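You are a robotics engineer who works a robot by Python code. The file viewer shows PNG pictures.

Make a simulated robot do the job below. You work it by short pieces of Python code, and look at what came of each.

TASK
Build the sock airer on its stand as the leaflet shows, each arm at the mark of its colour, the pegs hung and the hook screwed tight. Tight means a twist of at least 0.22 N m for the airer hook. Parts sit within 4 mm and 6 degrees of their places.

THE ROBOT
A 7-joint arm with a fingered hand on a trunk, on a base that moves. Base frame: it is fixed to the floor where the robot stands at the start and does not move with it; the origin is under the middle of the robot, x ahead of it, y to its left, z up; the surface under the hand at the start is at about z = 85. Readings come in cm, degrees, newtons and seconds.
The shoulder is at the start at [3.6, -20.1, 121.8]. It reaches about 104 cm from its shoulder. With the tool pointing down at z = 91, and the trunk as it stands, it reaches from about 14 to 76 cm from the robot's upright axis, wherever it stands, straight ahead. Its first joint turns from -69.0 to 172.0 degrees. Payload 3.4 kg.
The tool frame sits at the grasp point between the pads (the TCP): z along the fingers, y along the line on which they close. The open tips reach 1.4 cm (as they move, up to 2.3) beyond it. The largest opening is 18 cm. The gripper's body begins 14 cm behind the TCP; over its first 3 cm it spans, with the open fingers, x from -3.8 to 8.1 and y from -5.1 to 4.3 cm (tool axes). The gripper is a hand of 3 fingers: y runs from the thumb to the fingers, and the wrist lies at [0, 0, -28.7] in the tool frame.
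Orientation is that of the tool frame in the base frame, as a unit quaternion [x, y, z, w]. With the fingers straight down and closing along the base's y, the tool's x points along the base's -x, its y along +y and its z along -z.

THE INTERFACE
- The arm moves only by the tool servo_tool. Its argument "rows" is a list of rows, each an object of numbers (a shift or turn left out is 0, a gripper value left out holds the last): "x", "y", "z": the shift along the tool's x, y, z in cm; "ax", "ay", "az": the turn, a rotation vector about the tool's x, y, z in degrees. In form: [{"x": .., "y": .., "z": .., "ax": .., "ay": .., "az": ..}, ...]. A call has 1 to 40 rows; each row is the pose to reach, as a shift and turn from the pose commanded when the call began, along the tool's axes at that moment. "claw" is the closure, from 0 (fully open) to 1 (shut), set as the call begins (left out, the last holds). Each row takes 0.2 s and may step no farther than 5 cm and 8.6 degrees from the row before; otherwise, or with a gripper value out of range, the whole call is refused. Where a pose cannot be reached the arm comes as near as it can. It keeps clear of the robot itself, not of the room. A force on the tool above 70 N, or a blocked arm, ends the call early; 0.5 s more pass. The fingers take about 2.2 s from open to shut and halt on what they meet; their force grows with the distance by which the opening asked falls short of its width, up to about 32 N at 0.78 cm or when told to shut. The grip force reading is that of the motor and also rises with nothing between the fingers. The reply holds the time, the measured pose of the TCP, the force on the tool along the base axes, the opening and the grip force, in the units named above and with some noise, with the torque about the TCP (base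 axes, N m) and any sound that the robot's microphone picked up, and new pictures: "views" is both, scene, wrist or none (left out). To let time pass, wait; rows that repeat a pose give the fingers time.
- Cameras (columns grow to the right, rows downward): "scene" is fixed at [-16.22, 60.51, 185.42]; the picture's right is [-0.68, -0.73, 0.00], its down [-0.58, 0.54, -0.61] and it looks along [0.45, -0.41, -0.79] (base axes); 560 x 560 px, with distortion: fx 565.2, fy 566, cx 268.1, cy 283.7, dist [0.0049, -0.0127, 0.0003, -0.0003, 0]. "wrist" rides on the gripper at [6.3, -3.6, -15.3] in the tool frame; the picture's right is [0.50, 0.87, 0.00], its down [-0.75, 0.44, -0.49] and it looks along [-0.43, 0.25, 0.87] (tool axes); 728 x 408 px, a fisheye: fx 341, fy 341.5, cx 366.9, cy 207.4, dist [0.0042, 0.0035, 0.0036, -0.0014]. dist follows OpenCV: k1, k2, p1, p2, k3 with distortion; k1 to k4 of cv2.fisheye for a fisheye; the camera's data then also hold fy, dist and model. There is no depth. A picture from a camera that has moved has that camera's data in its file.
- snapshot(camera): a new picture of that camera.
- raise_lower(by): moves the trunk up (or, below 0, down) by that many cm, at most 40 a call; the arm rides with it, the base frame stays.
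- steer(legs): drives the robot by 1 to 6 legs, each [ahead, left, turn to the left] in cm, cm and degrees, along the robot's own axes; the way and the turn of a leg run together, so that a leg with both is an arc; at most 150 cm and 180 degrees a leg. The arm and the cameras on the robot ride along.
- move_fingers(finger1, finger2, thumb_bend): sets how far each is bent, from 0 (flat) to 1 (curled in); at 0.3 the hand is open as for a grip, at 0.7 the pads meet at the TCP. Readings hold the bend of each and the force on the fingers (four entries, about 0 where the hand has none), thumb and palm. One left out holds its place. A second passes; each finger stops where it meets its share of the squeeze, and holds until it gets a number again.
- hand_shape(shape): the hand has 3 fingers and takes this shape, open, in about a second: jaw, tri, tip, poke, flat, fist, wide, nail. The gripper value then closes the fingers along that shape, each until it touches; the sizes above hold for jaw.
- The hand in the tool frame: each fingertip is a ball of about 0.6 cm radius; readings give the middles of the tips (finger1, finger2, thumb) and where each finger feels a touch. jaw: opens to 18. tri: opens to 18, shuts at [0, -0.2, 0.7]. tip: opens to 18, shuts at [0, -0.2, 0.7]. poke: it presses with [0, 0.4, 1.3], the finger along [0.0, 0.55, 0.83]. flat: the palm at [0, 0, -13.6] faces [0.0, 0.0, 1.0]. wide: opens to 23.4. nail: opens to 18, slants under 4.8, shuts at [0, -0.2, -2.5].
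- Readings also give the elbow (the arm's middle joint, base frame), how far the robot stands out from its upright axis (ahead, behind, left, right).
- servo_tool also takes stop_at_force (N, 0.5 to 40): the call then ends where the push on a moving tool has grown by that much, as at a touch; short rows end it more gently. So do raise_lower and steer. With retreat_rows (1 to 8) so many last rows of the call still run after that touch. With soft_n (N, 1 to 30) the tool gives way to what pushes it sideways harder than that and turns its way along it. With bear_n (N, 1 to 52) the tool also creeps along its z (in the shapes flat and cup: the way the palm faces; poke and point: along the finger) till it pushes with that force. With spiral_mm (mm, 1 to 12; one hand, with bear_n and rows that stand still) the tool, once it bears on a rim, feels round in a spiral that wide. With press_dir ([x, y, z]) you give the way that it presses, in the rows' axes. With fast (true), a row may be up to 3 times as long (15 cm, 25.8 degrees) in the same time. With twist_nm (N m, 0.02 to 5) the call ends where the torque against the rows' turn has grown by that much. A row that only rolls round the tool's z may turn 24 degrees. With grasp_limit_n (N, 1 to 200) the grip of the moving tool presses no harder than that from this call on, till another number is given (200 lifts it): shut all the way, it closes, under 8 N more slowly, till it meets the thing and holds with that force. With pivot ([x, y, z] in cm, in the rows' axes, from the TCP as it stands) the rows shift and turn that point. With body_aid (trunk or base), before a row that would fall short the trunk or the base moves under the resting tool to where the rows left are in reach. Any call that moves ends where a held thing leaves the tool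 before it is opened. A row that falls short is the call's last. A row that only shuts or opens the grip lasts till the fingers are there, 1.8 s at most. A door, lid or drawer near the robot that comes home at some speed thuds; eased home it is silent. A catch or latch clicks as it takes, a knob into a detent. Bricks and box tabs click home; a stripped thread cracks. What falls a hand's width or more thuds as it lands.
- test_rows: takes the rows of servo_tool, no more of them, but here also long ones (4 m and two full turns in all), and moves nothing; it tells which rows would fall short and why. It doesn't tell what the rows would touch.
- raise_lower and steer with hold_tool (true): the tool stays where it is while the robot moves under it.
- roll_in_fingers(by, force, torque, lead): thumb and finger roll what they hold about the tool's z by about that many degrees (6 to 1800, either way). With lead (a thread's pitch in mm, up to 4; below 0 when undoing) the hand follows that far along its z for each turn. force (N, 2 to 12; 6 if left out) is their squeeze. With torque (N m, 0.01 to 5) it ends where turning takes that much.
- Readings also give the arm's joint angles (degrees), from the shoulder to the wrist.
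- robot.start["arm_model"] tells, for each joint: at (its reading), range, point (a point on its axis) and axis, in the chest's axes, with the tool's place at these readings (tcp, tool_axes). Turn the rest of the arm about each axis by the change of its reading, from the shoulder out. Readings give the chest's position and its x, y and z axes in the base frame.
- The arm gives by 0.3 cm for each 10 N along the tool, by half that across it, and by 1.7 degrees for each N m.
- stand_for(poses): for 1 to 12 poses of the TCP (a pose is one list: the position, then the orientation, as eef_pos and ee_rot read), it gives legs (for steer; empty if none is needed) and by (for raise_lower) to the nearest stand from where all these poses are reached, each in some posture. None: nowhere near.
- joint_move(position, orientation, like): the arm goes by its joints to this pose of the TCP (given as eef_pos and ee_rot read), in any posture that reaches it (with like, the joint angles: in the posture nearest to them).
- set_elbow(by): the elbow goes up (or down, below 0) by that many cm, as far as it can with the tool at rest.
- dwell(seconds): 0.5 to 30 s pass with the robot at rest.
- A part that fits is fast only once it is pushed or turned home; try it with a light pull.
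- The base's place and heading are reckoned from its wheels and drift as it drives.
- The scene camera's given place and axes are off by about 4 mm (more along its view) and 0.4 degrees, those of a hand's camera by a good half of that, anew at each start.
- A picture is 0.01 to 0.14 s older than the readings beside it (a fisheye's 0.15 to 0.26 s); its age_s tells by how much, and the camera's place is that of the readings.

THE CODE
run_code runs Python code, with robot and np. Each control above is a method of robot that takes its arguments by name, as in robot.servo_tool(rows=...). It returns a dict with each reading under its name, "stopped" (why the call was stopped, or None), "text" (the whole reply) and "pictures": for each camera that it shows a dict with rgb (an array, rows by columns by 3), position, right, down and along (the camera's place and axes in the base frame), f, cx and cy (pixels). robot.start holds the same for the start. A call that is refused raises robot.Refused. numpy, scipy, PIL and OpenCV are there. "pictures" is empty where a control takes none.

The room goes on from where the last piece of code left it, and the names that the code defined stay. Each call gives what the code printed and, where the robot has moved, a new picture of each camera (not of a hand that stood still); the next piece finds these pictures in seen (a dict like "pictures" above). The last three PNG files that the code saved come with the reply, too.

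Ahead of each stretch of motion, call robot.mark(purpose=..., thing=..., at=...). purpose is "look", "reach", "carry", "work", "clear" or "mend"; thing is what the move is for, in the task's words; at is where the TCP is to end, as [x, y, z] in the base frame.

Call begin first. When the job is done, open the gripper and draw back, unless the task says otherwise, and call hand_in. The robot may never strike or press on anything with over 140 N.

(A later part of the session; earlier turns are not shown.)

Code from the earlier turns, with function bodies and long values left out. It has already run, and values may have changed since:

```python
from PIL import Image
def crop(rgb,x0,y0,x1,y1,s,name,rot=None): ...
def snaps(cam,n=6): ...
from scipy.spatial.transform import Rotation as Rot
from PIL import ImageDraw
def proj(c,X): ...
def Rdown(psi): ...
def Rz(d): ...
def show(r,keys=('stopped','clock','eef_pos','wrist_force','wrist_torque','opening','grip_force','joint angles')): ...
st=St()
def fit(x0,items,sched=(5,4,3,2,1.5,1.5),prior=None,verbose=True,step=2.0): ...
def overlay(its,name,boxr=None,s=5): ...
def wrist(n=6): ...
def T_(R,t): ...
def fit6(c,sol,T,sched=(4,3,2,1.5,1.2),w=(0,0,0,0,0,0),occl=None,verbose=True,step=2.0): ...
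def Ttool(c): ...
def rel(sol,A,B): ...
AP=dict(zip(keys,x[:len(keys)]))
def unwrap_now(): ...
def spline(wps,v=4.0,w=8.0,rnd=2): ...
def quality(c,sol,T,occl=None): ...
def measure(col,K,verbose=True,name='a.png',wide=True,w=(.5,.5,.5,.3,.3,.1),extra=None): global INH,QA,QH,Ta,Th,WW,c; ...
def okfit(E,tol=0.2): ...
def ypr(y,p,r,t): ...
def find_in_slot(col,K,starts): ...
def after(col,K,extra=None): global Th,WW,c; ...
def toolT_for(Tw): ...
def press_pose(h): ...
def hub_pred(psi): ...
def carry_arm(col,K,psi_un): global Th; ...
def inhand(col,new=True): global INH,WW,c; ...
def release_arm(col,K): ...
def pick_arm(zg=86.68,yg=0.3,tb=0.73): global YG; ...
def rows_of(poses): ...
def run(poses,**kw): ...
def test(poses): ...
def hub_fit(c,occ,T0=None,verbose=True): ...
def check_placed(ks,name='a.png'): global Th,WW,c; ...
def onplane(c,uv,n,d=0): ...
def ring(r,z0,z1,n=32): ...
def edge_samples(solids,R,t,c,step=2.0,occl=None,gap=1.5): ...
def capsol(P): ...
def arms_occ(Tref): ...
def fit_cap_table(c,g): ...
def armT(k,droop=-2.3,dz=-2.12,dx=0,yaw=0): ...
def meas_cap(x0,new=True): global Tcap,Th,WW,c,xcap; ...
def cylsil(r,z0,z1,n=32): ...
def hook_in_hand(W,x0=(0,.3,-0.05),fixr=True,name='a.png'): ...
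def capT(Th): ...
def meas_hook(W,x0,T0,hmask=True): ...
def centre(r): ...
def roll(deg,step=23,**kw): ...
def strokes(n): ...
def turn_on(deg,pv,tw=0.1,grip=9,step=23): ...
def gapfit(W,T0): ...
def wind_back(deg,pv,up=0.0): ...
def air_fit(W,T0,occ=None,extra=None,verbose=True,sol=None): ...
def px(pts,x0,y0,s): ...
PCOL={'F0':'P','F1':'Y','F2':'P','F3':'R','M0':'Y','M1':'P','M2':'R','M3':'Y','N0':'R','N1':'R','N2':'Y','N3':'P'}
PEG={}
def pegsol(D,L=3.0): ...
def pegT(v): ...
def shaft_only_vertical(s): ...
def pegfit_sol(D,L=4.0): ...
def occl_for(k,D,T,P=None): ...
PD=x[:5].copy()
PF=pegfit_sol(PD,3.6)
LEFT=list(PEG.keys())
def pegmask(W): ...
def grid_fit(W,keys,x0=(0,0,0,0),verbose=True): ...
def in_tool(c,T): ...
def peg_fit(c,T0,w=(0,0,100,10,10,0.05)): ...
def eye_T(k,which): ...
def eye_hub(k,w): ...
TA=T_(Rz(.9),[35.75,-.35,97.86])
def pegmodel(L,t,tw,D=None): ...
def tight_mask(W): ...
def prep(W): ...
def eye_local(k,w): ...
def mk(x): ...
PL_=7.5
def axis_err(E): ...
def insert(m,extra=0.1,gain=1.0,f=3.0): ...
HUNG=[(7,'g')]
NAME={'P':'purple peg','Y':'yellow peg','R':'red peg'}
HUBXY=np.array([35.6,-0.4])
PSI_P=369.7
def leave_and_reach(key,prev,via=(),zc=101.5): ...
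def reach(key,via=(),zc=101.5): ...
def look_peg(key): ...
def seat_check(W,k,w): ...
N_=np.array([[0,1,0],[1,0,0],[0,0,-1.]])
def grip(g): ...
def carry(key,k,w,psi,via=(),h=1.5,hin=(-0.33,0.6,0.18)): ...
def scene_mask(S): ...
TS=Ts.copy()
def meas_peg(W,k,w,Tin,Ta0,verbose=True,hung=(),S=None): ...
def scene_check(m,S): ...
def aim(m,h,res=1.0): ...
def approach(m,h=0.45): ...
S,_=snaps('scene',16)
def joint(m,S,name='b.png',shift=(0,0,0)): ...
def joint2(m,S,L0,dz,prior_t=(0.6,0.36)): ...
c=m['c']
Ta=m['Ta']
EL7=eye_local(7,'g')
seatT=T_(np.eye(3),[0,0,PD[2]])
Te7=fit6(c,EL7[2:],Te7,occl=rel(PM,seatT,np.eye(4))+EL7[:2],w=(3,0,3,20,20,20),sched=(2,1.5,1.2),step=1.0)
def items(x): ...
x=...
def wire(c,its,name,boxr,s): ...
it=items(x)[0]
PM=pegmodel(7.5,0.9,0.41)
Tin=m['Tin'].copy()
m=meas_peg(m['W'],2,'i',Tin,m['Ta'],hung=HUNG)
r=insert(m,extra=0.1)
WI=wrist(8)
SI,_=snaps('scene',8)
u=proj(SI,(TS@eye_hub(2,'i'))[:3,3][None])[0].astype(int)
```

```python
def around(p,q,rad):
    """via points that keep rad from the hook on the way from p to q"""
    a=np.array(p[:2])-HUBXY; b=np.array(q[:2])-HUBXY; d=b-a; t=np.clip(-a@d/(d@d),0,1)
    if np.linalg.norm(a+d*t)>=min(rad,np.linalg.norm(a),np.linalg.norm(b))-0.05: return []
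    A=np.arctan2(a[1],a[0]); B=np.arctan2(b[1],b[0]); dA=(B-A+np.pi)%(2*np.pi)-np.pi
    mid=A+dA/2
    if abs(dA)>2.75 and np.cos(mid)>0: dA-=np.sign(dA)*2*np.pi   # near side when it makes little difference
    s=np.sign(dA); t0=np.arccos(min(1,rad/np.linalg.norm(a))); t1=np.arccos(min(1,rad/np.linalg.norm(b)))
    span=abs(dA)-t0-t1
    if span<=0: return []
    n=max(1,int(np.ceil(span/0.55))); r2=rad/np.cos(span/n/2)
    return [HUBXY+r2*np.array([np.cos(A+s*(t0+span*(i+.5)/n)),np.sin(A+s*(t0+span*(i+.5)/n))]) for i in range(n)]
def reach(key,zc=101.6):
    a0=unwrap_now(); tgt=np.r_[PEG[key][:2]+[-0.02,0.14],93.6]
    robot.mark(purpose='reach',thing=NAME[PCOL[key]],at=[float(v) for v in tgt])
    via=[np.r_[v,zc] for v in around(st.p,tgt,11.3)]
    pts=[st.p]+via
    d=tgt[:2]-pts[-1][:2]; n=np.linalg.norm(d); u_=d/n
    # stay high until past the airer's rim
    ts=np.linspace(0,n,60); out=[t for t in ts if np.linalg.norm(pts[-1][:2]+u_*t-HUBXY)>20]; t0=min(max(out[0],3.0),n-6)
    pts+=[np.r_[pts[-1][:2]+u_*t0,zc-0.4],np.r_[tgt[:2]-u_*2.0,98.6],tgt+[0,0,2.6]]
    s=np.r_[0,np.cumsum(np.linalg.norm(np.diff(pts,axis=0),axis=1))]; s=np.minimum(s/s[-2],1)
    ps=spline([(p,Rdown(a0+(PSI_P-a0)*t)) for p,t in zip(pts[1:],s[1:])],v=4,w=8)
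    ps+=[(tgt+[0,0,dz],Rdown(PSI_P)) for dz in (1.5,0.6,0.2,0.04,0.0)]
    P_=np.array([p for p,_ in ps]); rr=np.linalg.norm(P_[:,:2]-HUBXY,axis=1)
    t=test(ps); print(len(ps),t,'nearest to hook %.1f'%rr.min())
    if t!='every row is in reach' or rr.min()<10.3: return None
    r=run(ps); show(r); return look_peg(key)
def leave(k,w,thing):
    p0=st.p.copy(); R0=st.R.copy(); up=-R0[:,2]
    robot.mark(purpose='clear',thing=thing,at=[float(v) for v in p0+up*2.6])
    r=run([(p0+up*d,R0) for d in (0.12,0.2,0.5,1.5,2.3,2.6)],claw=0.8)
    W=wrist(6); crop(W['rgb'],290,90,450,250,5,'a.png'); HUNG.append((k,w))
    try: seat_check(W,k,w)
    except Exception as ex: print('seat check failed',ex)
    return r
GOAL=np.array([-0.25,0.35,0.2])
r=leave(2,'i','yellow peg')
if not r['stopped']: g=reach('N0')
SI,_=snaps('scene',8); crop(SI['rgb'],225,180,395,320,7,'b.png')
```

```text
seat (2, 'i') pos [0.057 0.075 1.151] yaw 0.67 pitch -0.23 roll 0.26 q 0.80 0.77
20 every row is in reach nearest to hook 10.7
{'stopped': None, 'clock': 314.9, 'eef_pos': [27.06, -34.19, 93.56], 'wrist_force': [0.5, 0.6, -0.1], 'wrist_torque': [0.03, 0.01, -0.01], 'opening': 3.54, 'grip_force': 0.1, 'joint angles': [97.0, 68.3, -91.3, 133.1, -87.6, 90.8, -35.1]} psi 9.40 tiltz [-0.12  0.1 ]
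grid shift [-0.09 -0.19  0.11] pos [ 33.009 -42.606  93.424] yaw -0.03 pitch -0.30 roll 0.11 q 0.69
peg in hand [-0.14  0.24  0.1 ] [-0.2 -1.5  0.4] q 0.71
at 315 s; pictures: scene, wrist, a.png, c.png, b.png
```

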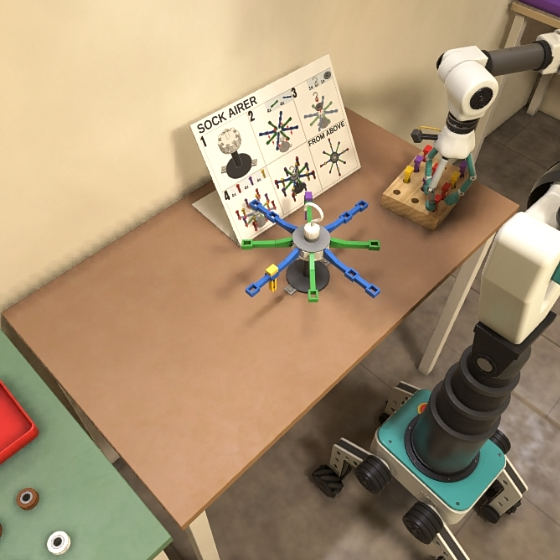

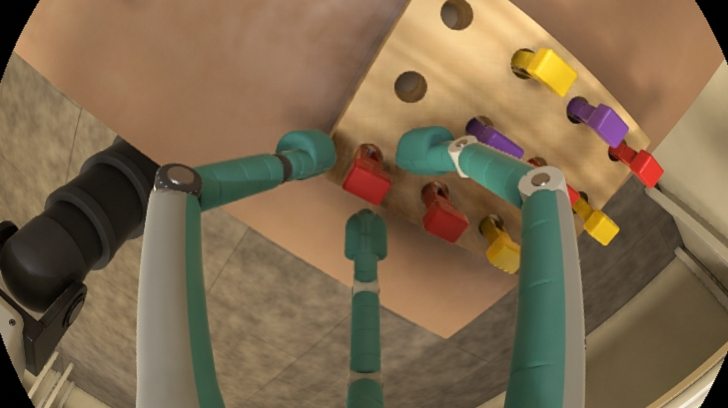

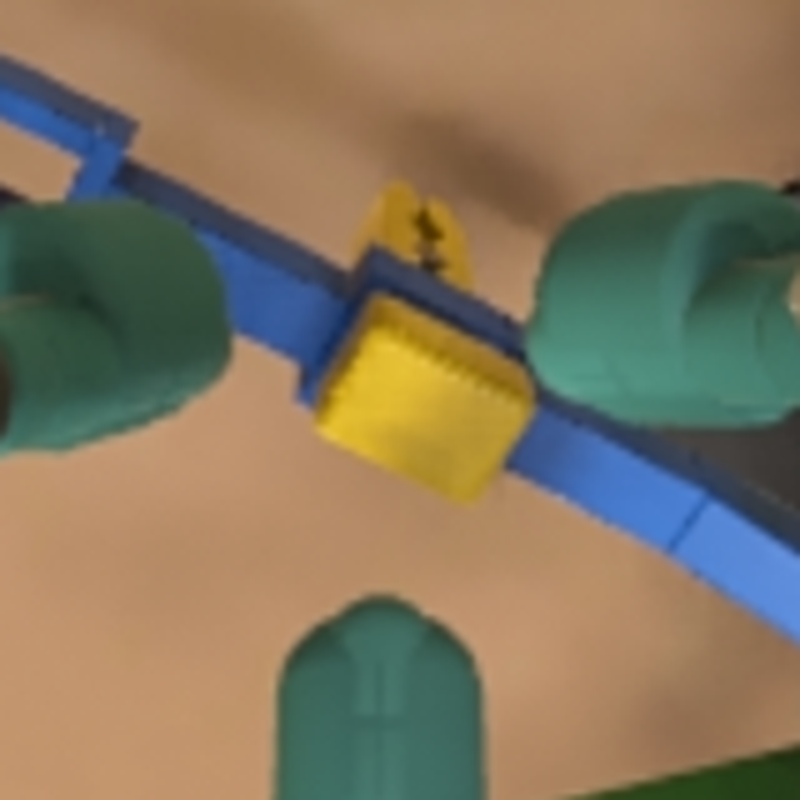

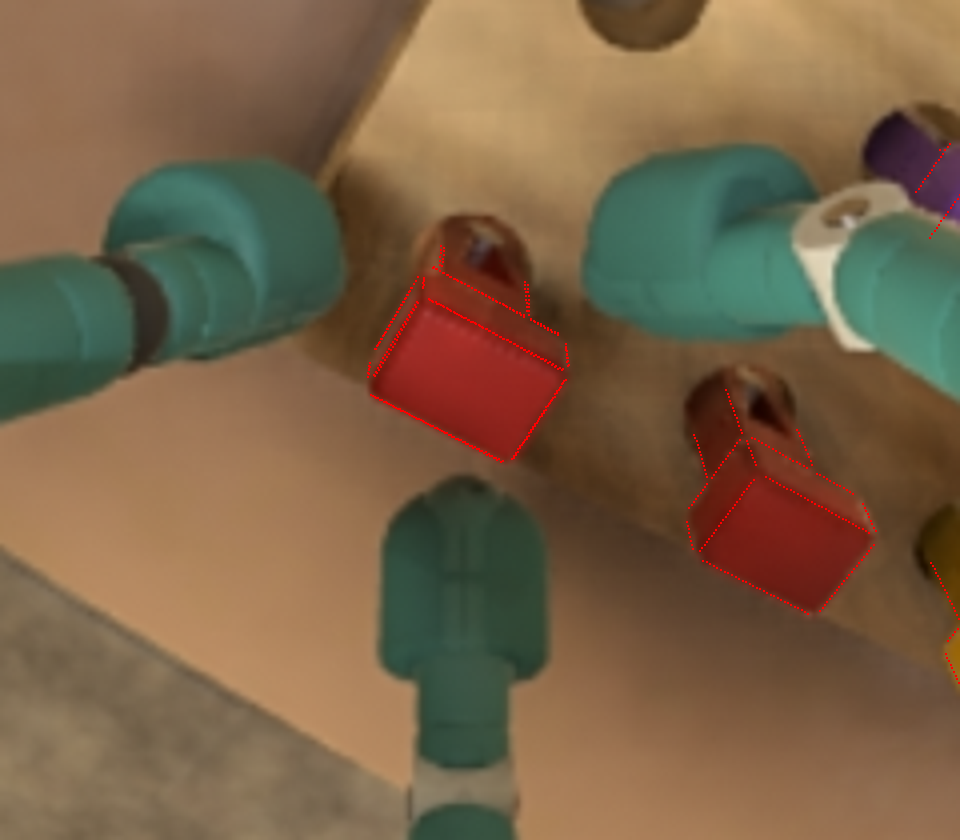

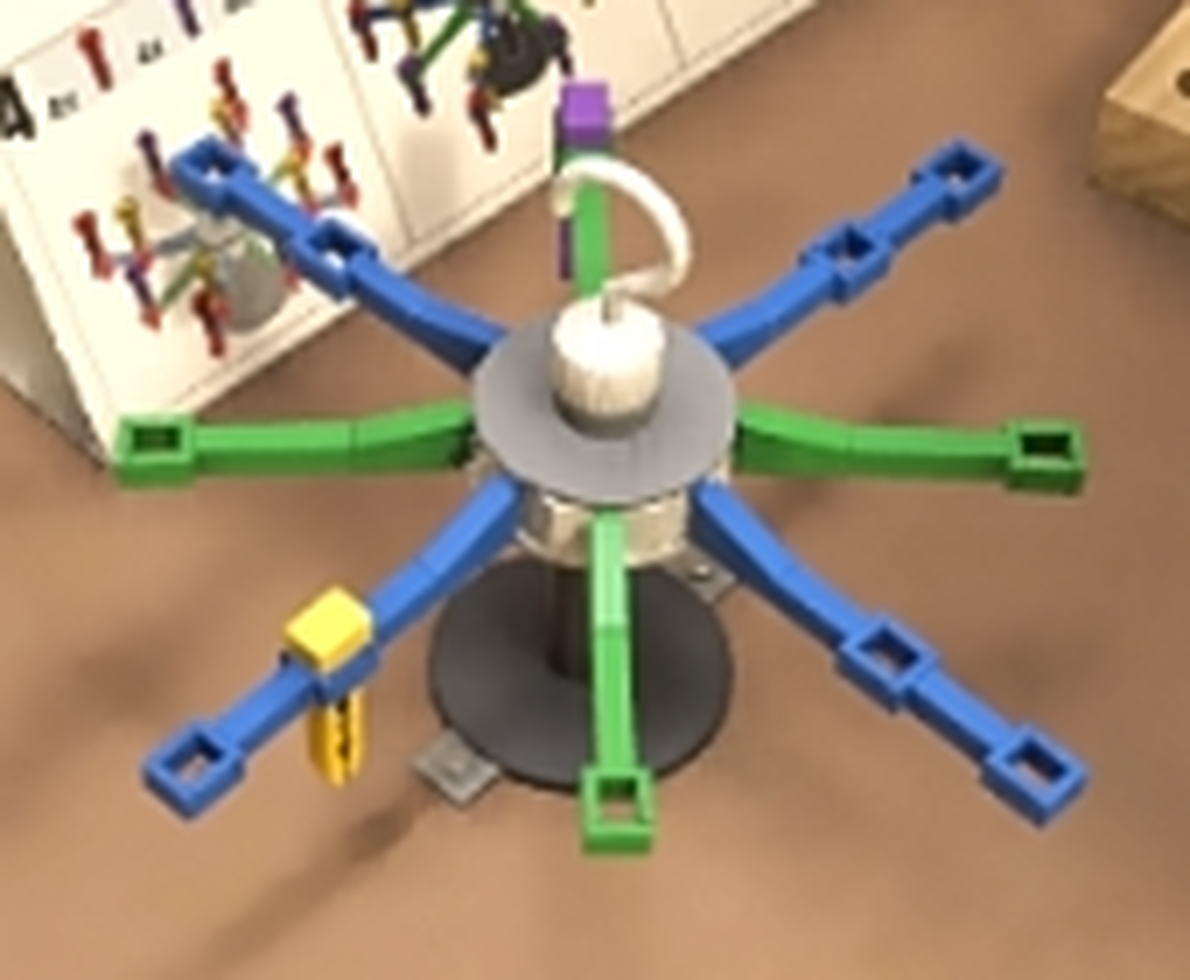

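```python
OFFS=[]
def grip(g,key):
    d=Ttool(g['c'])[:3,:3]@(g['e']-GOAL); Pg=st.p+d*[0.8,0.8,0.8]; R=Rz(float(np.clip(g['ang'][0],-4,4)))@st.R if abs(g['ang'][0])>1.8 else st.R
    r=run([(Pg,R)]*5,claw=1.0,grasp_limit_n=9); print('grip',r['opening'],r['grip_force'],r['finger forces'],r['fingertips'])
    W=wrist(8); others=[k for k in LEFT if k!=key]; c=prep(W); Tt=Ttool(c)
    if len(others)>=3:
        _,M,q,_=grid_fit(W,others); c=prep(W); foot=(np.linalg.inv(Tt)@M@pegT(PEG[key])@[0,0,-PL_,1])[:3]; z=foot[2]-PL_
    else:
        foot=g['e']+(GOAL-g['e'])*0.8+[0,0,PL_]; z=foot[2]-PL_
    z=float(np.clip(z-0.05,0.0,0.35)); best=None
    for y0 in (0.55,0.8,1.0):
        T=fit6(c,PF[:1],Tt@T_(N_,[-0.3,y0,z]),w=(0,0,300,3,3,.05),sched=(3,2,1.5,1.2),step=0.7,verbose=False); q=quality(c,PF[:1],T)
        if best is None or q>best[0]+.02: best=(q,T)
    q,T=best; Tin=np.linalg.inv(Tt)@T; a=foot-Tin[:3,3]; a/=np.linalg.norm(a); a[:2]=np.clip(a[:2]*0.8,-.06,.06); a/=np.linalg.norm(a)
    Tin[:3,:3]=Rot.from_rotvec(np.cross(-Tin[:3,2],a)).as_matrix()@Tin[:3,:3]
    print('held',[v.round(2) for v in in_tool(c,Tt@Tin)],'q %.2f'%q); crop(W['rgb'],310,110,430,250,6,'c.png')
    ok=1.0<r['opening']<2.0 and r['grip_force']>6 and q>0.6 and abs(in_tool(c,Tt@Tin)[1][0])<8
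    return Tin if ok else None
def offset_at(xy):
    base=np.array([-0.03*xy[1],-0.1,-0.05])
    if not OFFS: return base
    w=np.array([1/(1+(np.linalg.norm(o[0]-xy)/6)**2)**2 for o in OFFS]); return base+(w@np.array([o[1]-np.array([-0.03*o[0][1],-0.1,-0.05]) for o in OFFS]))/(w.sum()+0.05)
def nominal(k,w,psi,Tin,h):
    Te=TA@eye_hub(k,w); R0=Rdown(psi); a=R0@(-Tin[:3,2]); ae=Te[:3,:3].T@a
    want=np.clip(np.degrees(ae[:2]),-1,1); b=np.r_[np.radians(want),-1]; b/=np.linalg.norm(b); bw=Te[:3,:3]@b
    R=Rot.from_rotvec(np.cross(a,bw)).as_matrix()@R0
    xe=Te[:3,:3].T@R@Tin[:3,0]; yw=(np.degrees(np.arctan2(xe[1],xe[0]))+90)%180-90; R=Rz(-yw)@R
    tip=Te[:3,3]+Te[:3,:3]@(np.array([0,0,-0.4])+b*((h+0.4)/b[2])); return tip-R@(Tin@[0,0,-PL_,1])[:3],R,bw
def carry(key,k,w,psi,Tin,h=1.4):
    Pn,Rh,ax=nominal(k,w,psi,Tin,h); Ph=Pn+offset_at(Pn[:2]); Rt=Rdown(psi).T@Rh
    robot.mark(purpose='carry',thing=NAME[PCOL[key]],at=[float(v) for v in Ph+ax*(h+PL_-PD[2])])
    p0=st.p.copy(); R0=st.R.copy(); a0=unwrap_now()
    ps=[(p0+[0,0,d],R0) for d in (0.3,1.2,2.6,4.4)]
    via=around(p0,Ph,8.6)
    nxt=np.array(via[0][:2]) if via else Ph[:2]; d=nxt-p0[:2]; n=np.linalg.norm(d); u_=d/n
    ts=np.linspace(0,n,80); ins=[t for t in ts if np.linalg.norm(p0[:2]+u_*t-HUBXY)<21.5]; t0=min((ins[0] if ins else n)-2,n-5)
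    pts=[ps[-1][0],np.r_[p0[:2]+u_*0.8,102.3],np.r_[p0[:2]+u_*max(t0,4),106.9]]+[np.r_[v[:2],107.0] for v in via]
    d=Ph[:2]-pts[-1][:2]; pts+=[np.r_[Ph[:2]-d/np.linalg.norm(d)*1.2,107.0],Ph-ax*0.75]
    s=np.r_[0,np.cumsum(np.linalg.norm(np.diff(pts,axis=0),axis=1))]; s=np.clip((s-s[1])/(s[-2]-s[1]),0,1)
    rt=Rot.from_matrix(Rt).as_rotvec()
    sp,sR=st.p,st.R; st.p,st.R=ps[-1]
    ps+=spline([(p,Rdown(a0+(psi-a0)*t)@Rot.from_rotvec(rt*t).as_matrix()) for p,t in zip(pts[1:],s[1:])],v=3.8,w=8)
    st.p,st.R=sp,sR
    ps+=[(Ph-ax*dz,Rh) for dz in (0.25,0.05,0.0)]
    P_=np.array([p for p,_ in ps]); rr=np.linalg.norm(P_[:,:2]-HUBXY,axis=1)
    far=np.linalg.norm(P_[:,:2]-Ph[:2],axis=1)>2.5; low=P_[(rr<20)&far,2].min() if ((rr<20)&far).any() else 107
    t=test(ps); print(len(ps),t,'nearest to hook %.1f'%rr.min(),'lowest over airer %.1f'%low)
    if t!='every row is in reach' or rr.min()<7.3 or low<105.8: return None
    r=run(ps); show(r); LEFT.remove(key)
    if r['stopped']: return None
    W=wrist(10); S,_=snaps('scene',10); m=meas_peg(W,k,w,Tin,TA,hung=HUNG,S=S)
    OFFS.append((Pn[:2],Ph-Pn+m['Te'][:3,:3]@np.r_[-m['er'],h-m['h']])); return m
Tin=grip(g,'N0')
if Tin is not None: m=carry('N0',2,'o',360.9,Tin)
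```

```text
grip 1.63 8.8 [7.0, 7.0, 0.0, 0.0, 6.9, 0.0] [[1.12, 0.54, 0.7], [-1.27, 0.68, 0.71], [-0.03, -1.23, 0.58]]
grid shift [-0.24 -0.17 -0.05] pos [ 33.518 -43.498  93.257] yaw -0.11 pitch -0.16 roll -0.03 q 0.74
held [array([-0.31,  0.47,  0.14]), array([0.26, 0.49, 1.3 ])] q 0.89
24 every row is in reach nearest to hook 8.2 lowest over airer 106.9
{'stopped': None, 'clock': 321.5, 'eef_pos': [35.2, 17.25, 105.09], 'wrist_force': [0.1, -0.3, 0.7], 'wrist_torque': [0.02, -0.02, 0.01], 'opening': 1.56, 'grip_force': 8.7, 'joint angles': [111.9, -18.4, -92.0, 61.1, -71.2, 93.2, -11.7]} psi 0.69 tiltz [-0.11 -1.49]
airer pos [35.478 -0.296 98.024] yaw 0.87 pitch -0.45 roll -0.14 q 0.89
q peg 0.73 eye 0.99 in hand [-0.32  0.62  0.14] [-0.3  0.7  1.2] | axis off [ 0.012 -0.307] tip [ 0.05 -0.32  1.18] yaw -0.4 lean [-1.5  0.6] eye shift [0.02 0.06]
scene says the shaft is off by -0.119 along [ 0.74 -0.67] q 0.93
at 322 s; pictures: scene, wrist, c.png, a.png, b.png
```

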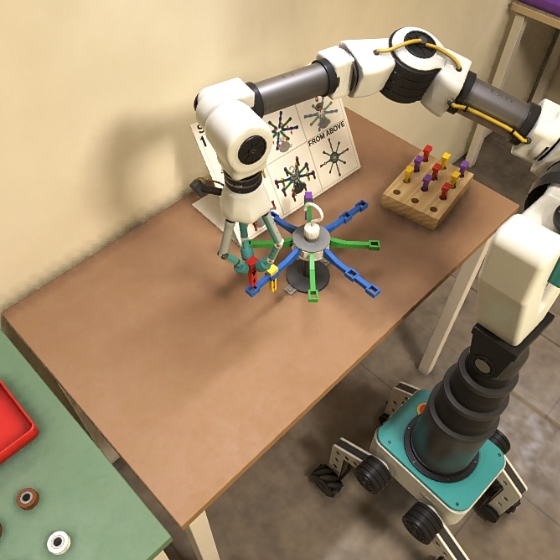

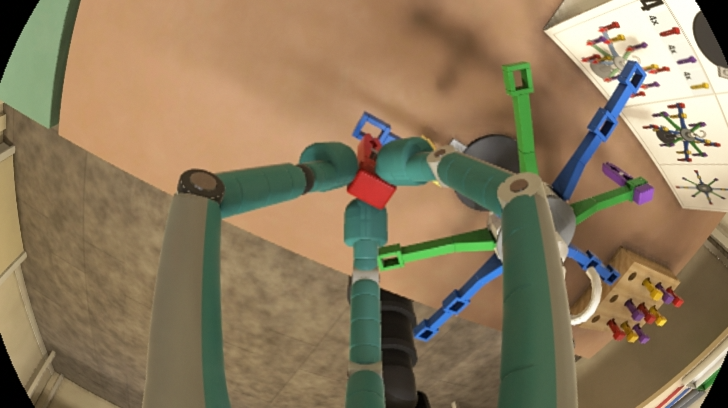

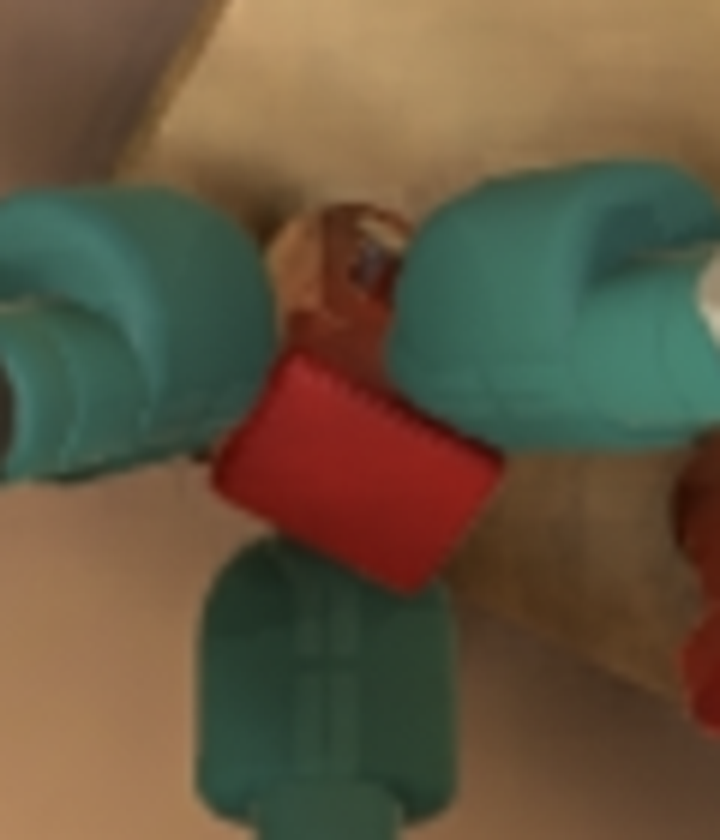

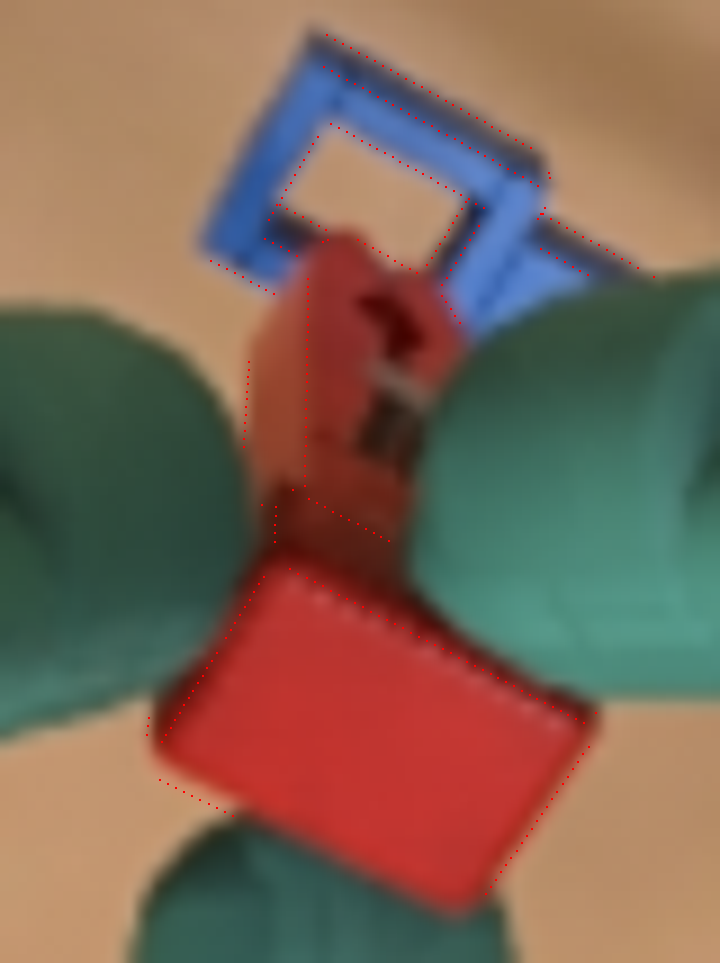

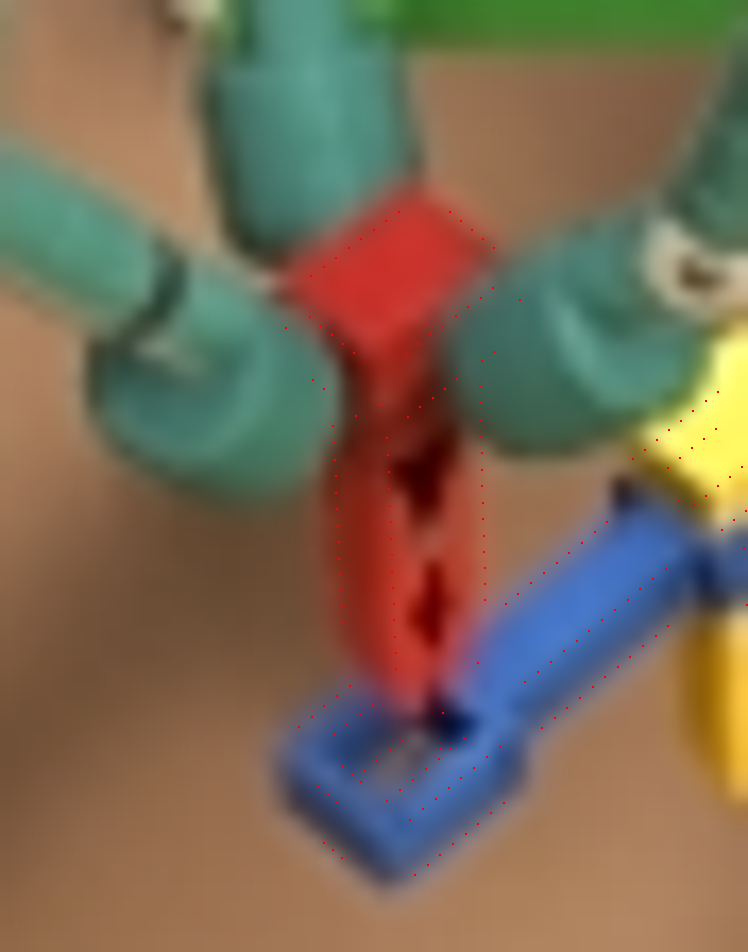

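```python
def biased(m,b=0.2):
    """the scene view puts the peg a little nearer to the wrist camera than the grip height says"""
    cam=(np.linalg.inv(m['Te'])@np.r_[m['c']['position'],1])[:3]; tp=(m['E']@[0,0,-PL_,1])[:3]; v=(cam-tp)/(cam-tp)[2]*b
    m=dict(m); m['E']=T_(np.eye(3),v)@m['E']; m['Tp']=m['Te']@m['E']; m['er'],m['a'],m['h']=axis_err(m['E']); return m
def put(m,b=0.15):
    if min(m['q'])<0.65: print('poor fit'); return m,None
    m2=approach(biased(m,b),0.55)
    mb=biased(m2,b); print('biased err',mb['er'].round(3),'h %.2f'%mb['h'])
    if st.r['stopped'] or min(m2['q'])<0.65 or np.abs(mb['er']).max()>0.22: print('not inserting'); return m2,None
    r=insert(mb,extra=-0.2); show(r); print(r['finger forces'])
    return m2,r
m2,r=put(m)
WI=wrist(8); crop(WI['rgb'],290,90,450,250,5,'c.png')
```

```text
shift [ 0.27  0.05 -0.78] turn [-0.5  0.   0. ]
{'stopped': None, 'clock': 323.0, 'eef_pos': [35.15, 17.24, 104.31], 'wrist_force': [-0.7, 0.1, -0.5], 'opening': 1.53} psi 0.80 tiltz [-0.21 -2.18]
airer pos [35.466 -0.417 97.82 ] yaw 0.97 pitch -0.46 roll -0.16 q 0.89
q peg 0.78 eye 0.89 in hand [-0.31  0.63  0.14] [-0.7  0.9  1.8] | axis off [0.078 0.014] tip [ 0.09 -0.    0.48] yaw -0.8 lean [-1.   1.2] eye shift [0.01 0.06]
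scene says the shaft is off by -0.063 along [ 0.74 -0.67] q 0.87
biased err [0.05  0.061] h 0.63
went down 6.82 of 7.02
{'stopped': None, 'clock': 326.7, 'eef_pos': [35.63, 17.11, 97.49], 'wrist_force': [-0.7, 0.2, 0.1], 'wrist_torque': [-0.02, -0.04, 0.01], 'opening': 1.43, 'grip_force': 9.2, 'joint angles': [105.9, -18.7, -96.8, 62.8, -74.8, 88.2, -10.8]} psi 0.68 tiltz [-0.33 -2.18]
[9.1, 9.1, 0.0, 0.0, 3.8, 0.0]
at 327 s; pictures: scene, wrist, a.png, b.png, c.png
```

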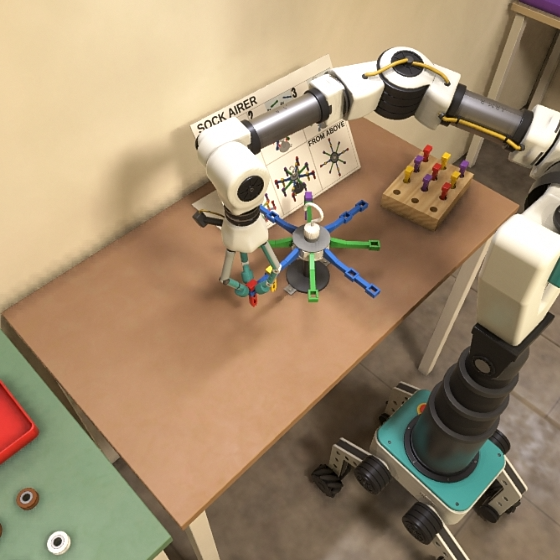

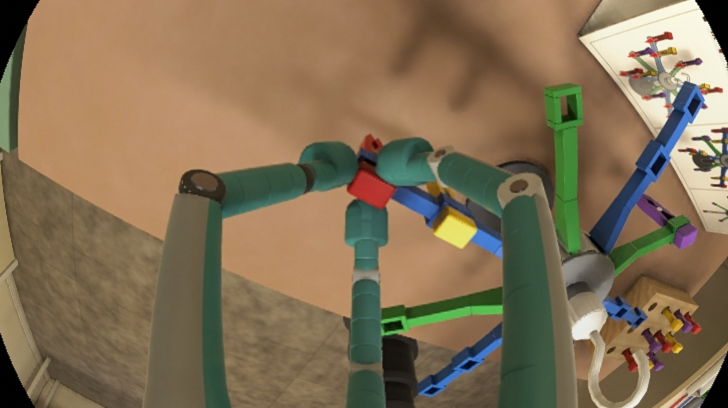

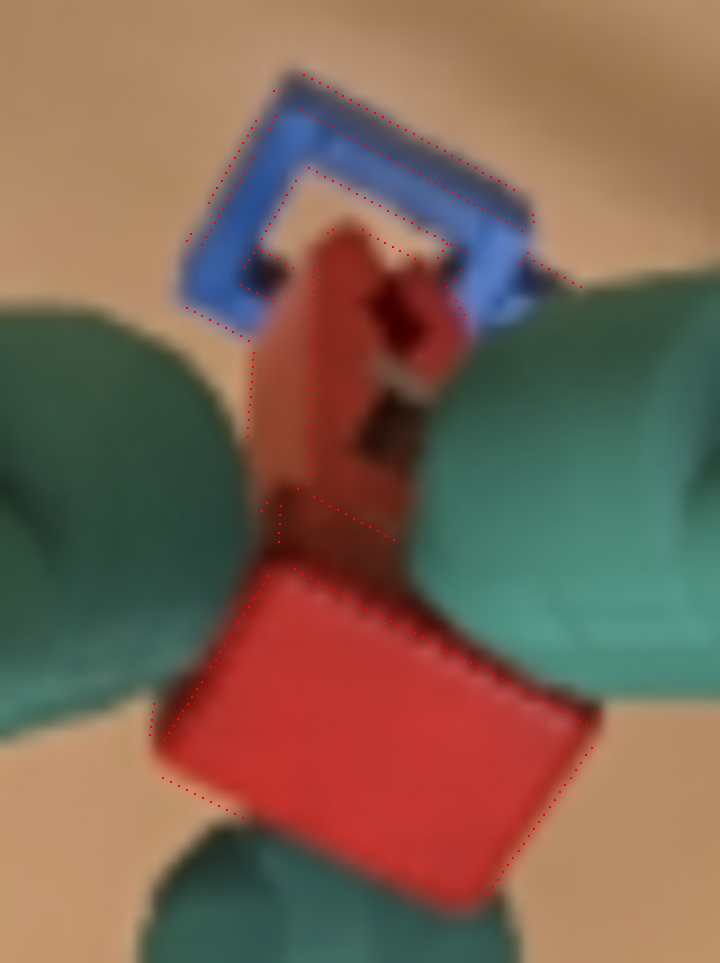

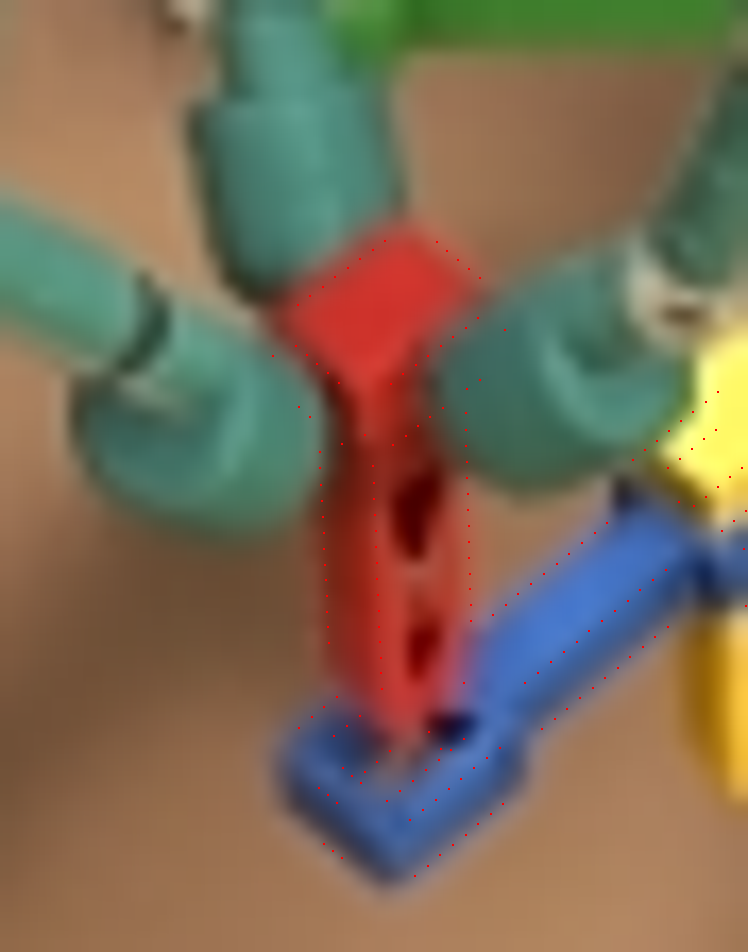

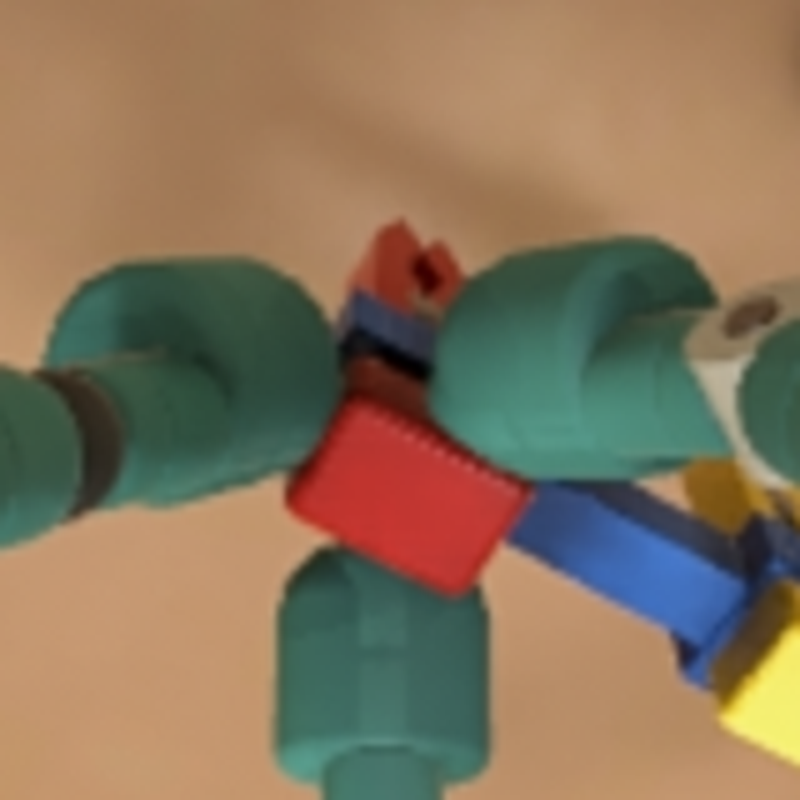

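```python
def fetch(prev,key,k,w,psi):
    r=leave(*prev); Image.open('a.png').save('d.png')
    if r['stopped']: return None
    g=reach(key)
    if g is None or st.r['stopped'] or min(g['q'])<0.5 or np.abs(g['e']-GOAL).max()>0.5 or abs(g['ang'][0])>8: print('check the grip place'); globals()['g']=g; return None
    globals()['g']=g; Tin=grip(g,key); globals()['Tin']=Tin
    if Tin is None: print('check the grip'); return None
    return carry(key,k,w,psi,Tin)
m=fetch((2,'o','red peg'),'M1',3,'g',405.9)
```

```text
seat (2, 'o') pos [0.013 0.128 1.207] yaw 0.91 pitch -0.54 roll -0.33 q 0.78 0.64
22 every row is in reach nearest to hook 10.8
{'stopped': None, 'clock': 333.7, 'eef_pos': [32.85, -38.13, 93.55], 'wrist_force': [-0.2, 0.2, -0.2], 'wrist_torque': [0.02, 0.01, 0.01], 'opening': 3.59, 'grip_force': 0.1, 'joint angles': [102.3, 69.9, -96.9, 122.9, -87.2, 89.9, -47.4]} psi 9.76 tiltz [ 0.03 -0.34]
grid shift [-0.03  0.02  0.06] pos [ 33.732 -43.305  93.365] yaw -0.09 pitch -0.19 roll 0.16 q 0.68
peg in hand [-0.11  0.31  0.15] [-1.   0.3  0.2] q 0.71
grip 1.66 9.2 [7.6, 7.4, 0.0, 0.0, 6.7, 0.0] [[1.07, 0.43, 0.68], [-1.3, 0.58, 0.71], [-0.02, -1.31, 0.59]]
grid shift [-0.15 -0.2   0.13] pos [ 33.716 -44.145  93.437] yaw -0.02 pitch -0.15 roll 0.00 q 0.67
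held [array([-0.34,  0.36,  0.15]), array([ 3.87, -0.24,  0.79])] q 0.78
22 every row is in reach nearest to hook 8.7 lowest over airer 106.9
{'stopped': None, 'clock': 340.4, 'eef_pos': [25.69, 9.69, 105.33], 'wrist_force': [0.4, 0.0, 0.6], 'wrist_torque': [-0.01, -0.02, -0.02], 'opening': 1.57, 'grip_force': 9.0, 'joint angles': [114.3, -7.3, -88.8, 90.6, -70.1, 89.3, -34.3]} psi 41.58 tiltz [ 0.65 -0.73]
airer pos [35.675 -0.42  97.762] yaw 0.83 pitch -0.22 roll 0.29 q 0.92
q peg 0.81 eye 1.00 in hand [-0.33  0.5   0.15] [1.7 2.6 3.5] | axis off [-0.525  0.58 ] tip [-0.42  0.48  1.31] yaw -2.5 lean [-3.6  3.2] eye shift [ 0.05 -0.03]
scene says the shaft is off by 0.111 along [-0.12 -0.99] q 1.00
at 340 s; pictures: scene, wrist, c.png, a.png, b.png
```

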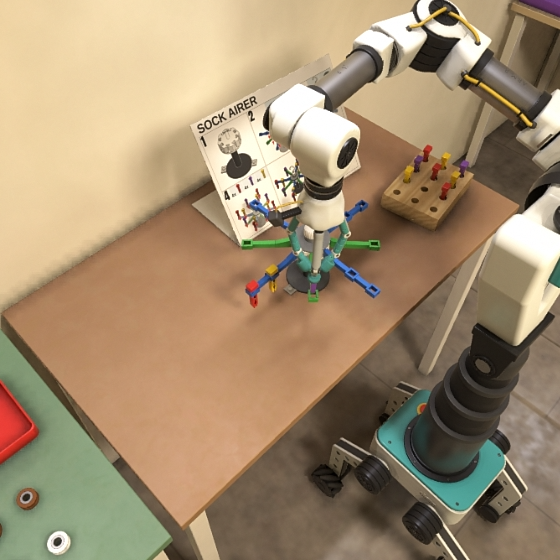

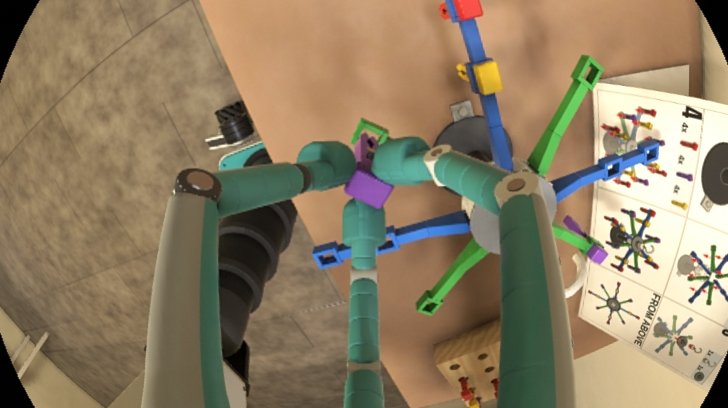

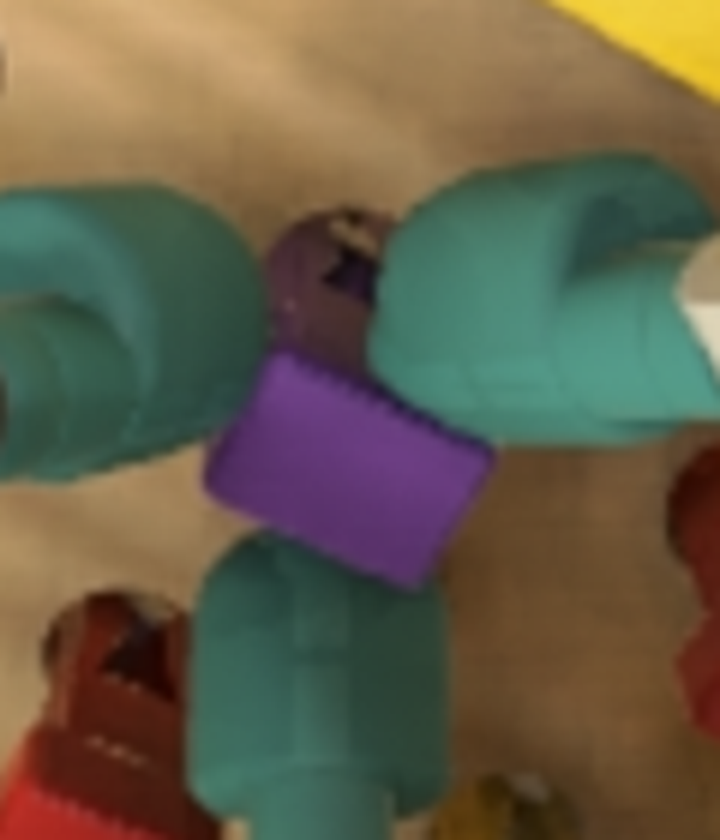

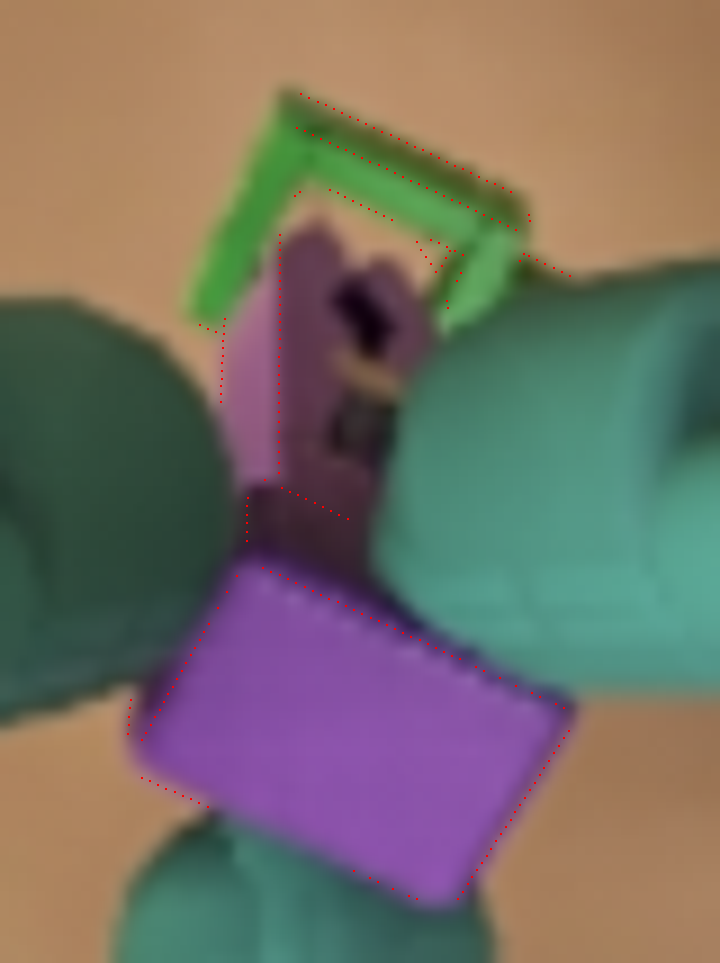

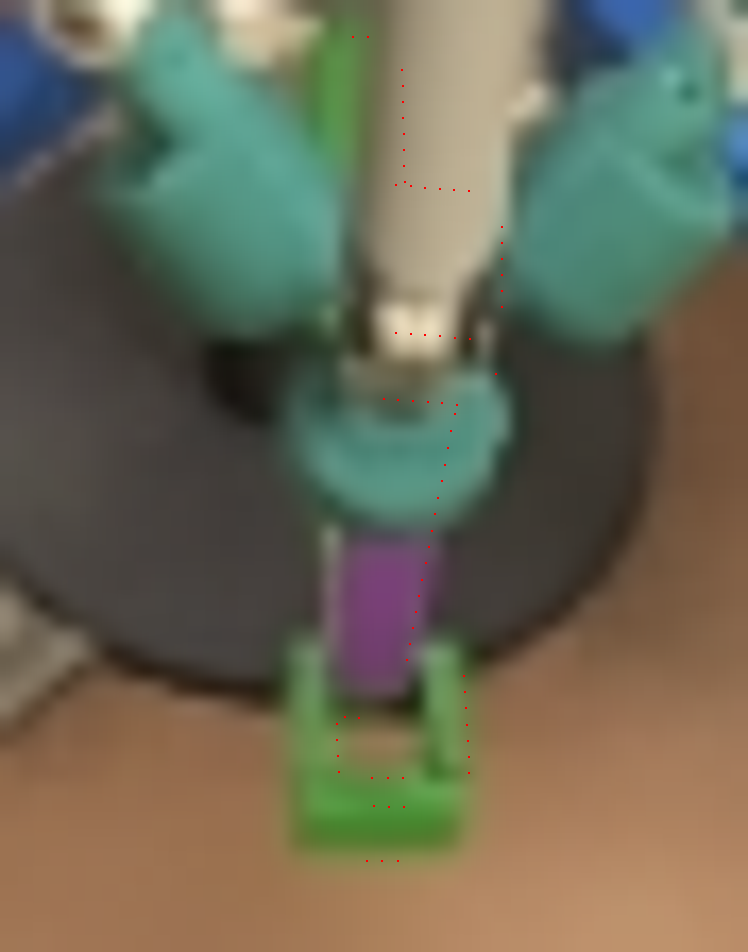

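```python
m2,r=put(m,b=0.05)
WI=wrist(8); crop(WI['rgb'],290,90,450,250,5,'c.png')
```

```text
shift [-0.08 -0.26 -0.82] turn [-2.8 -2.  -2.4]
{'stopped': None, 'clock': 342.3, 'eef_pos': [25.64, 9.34, 104.71], 'wrist_force': [-0.5, -0.1, 0.1], 'opening': 1.57} psi 44.29 tiltz [ 1.13 -3.99]
airer pos [35.513 -0.525 97.779] yaw 0.74 pitch -0.23 roll 0.34 q 0.91
q peg 0.71 eye 0.87 in hand [-0.36  0.5   0.15] [0.5 1.4 1.2] | axis off [ 0.244 -0.424] tip [ 0.24 -0.4   0.55] yaw -0.4 lean [ 0.1 -1.3] eye shift [ 0.06 -0.02]
scene says the shaft is off by 0.065 along [-0.13 -0.99] q 1.00
biased err [ 0.235 -0.408] h 0.60
not inserting
at 342 s; pictures: scene, wrist, a.png, b.png, c.png
```

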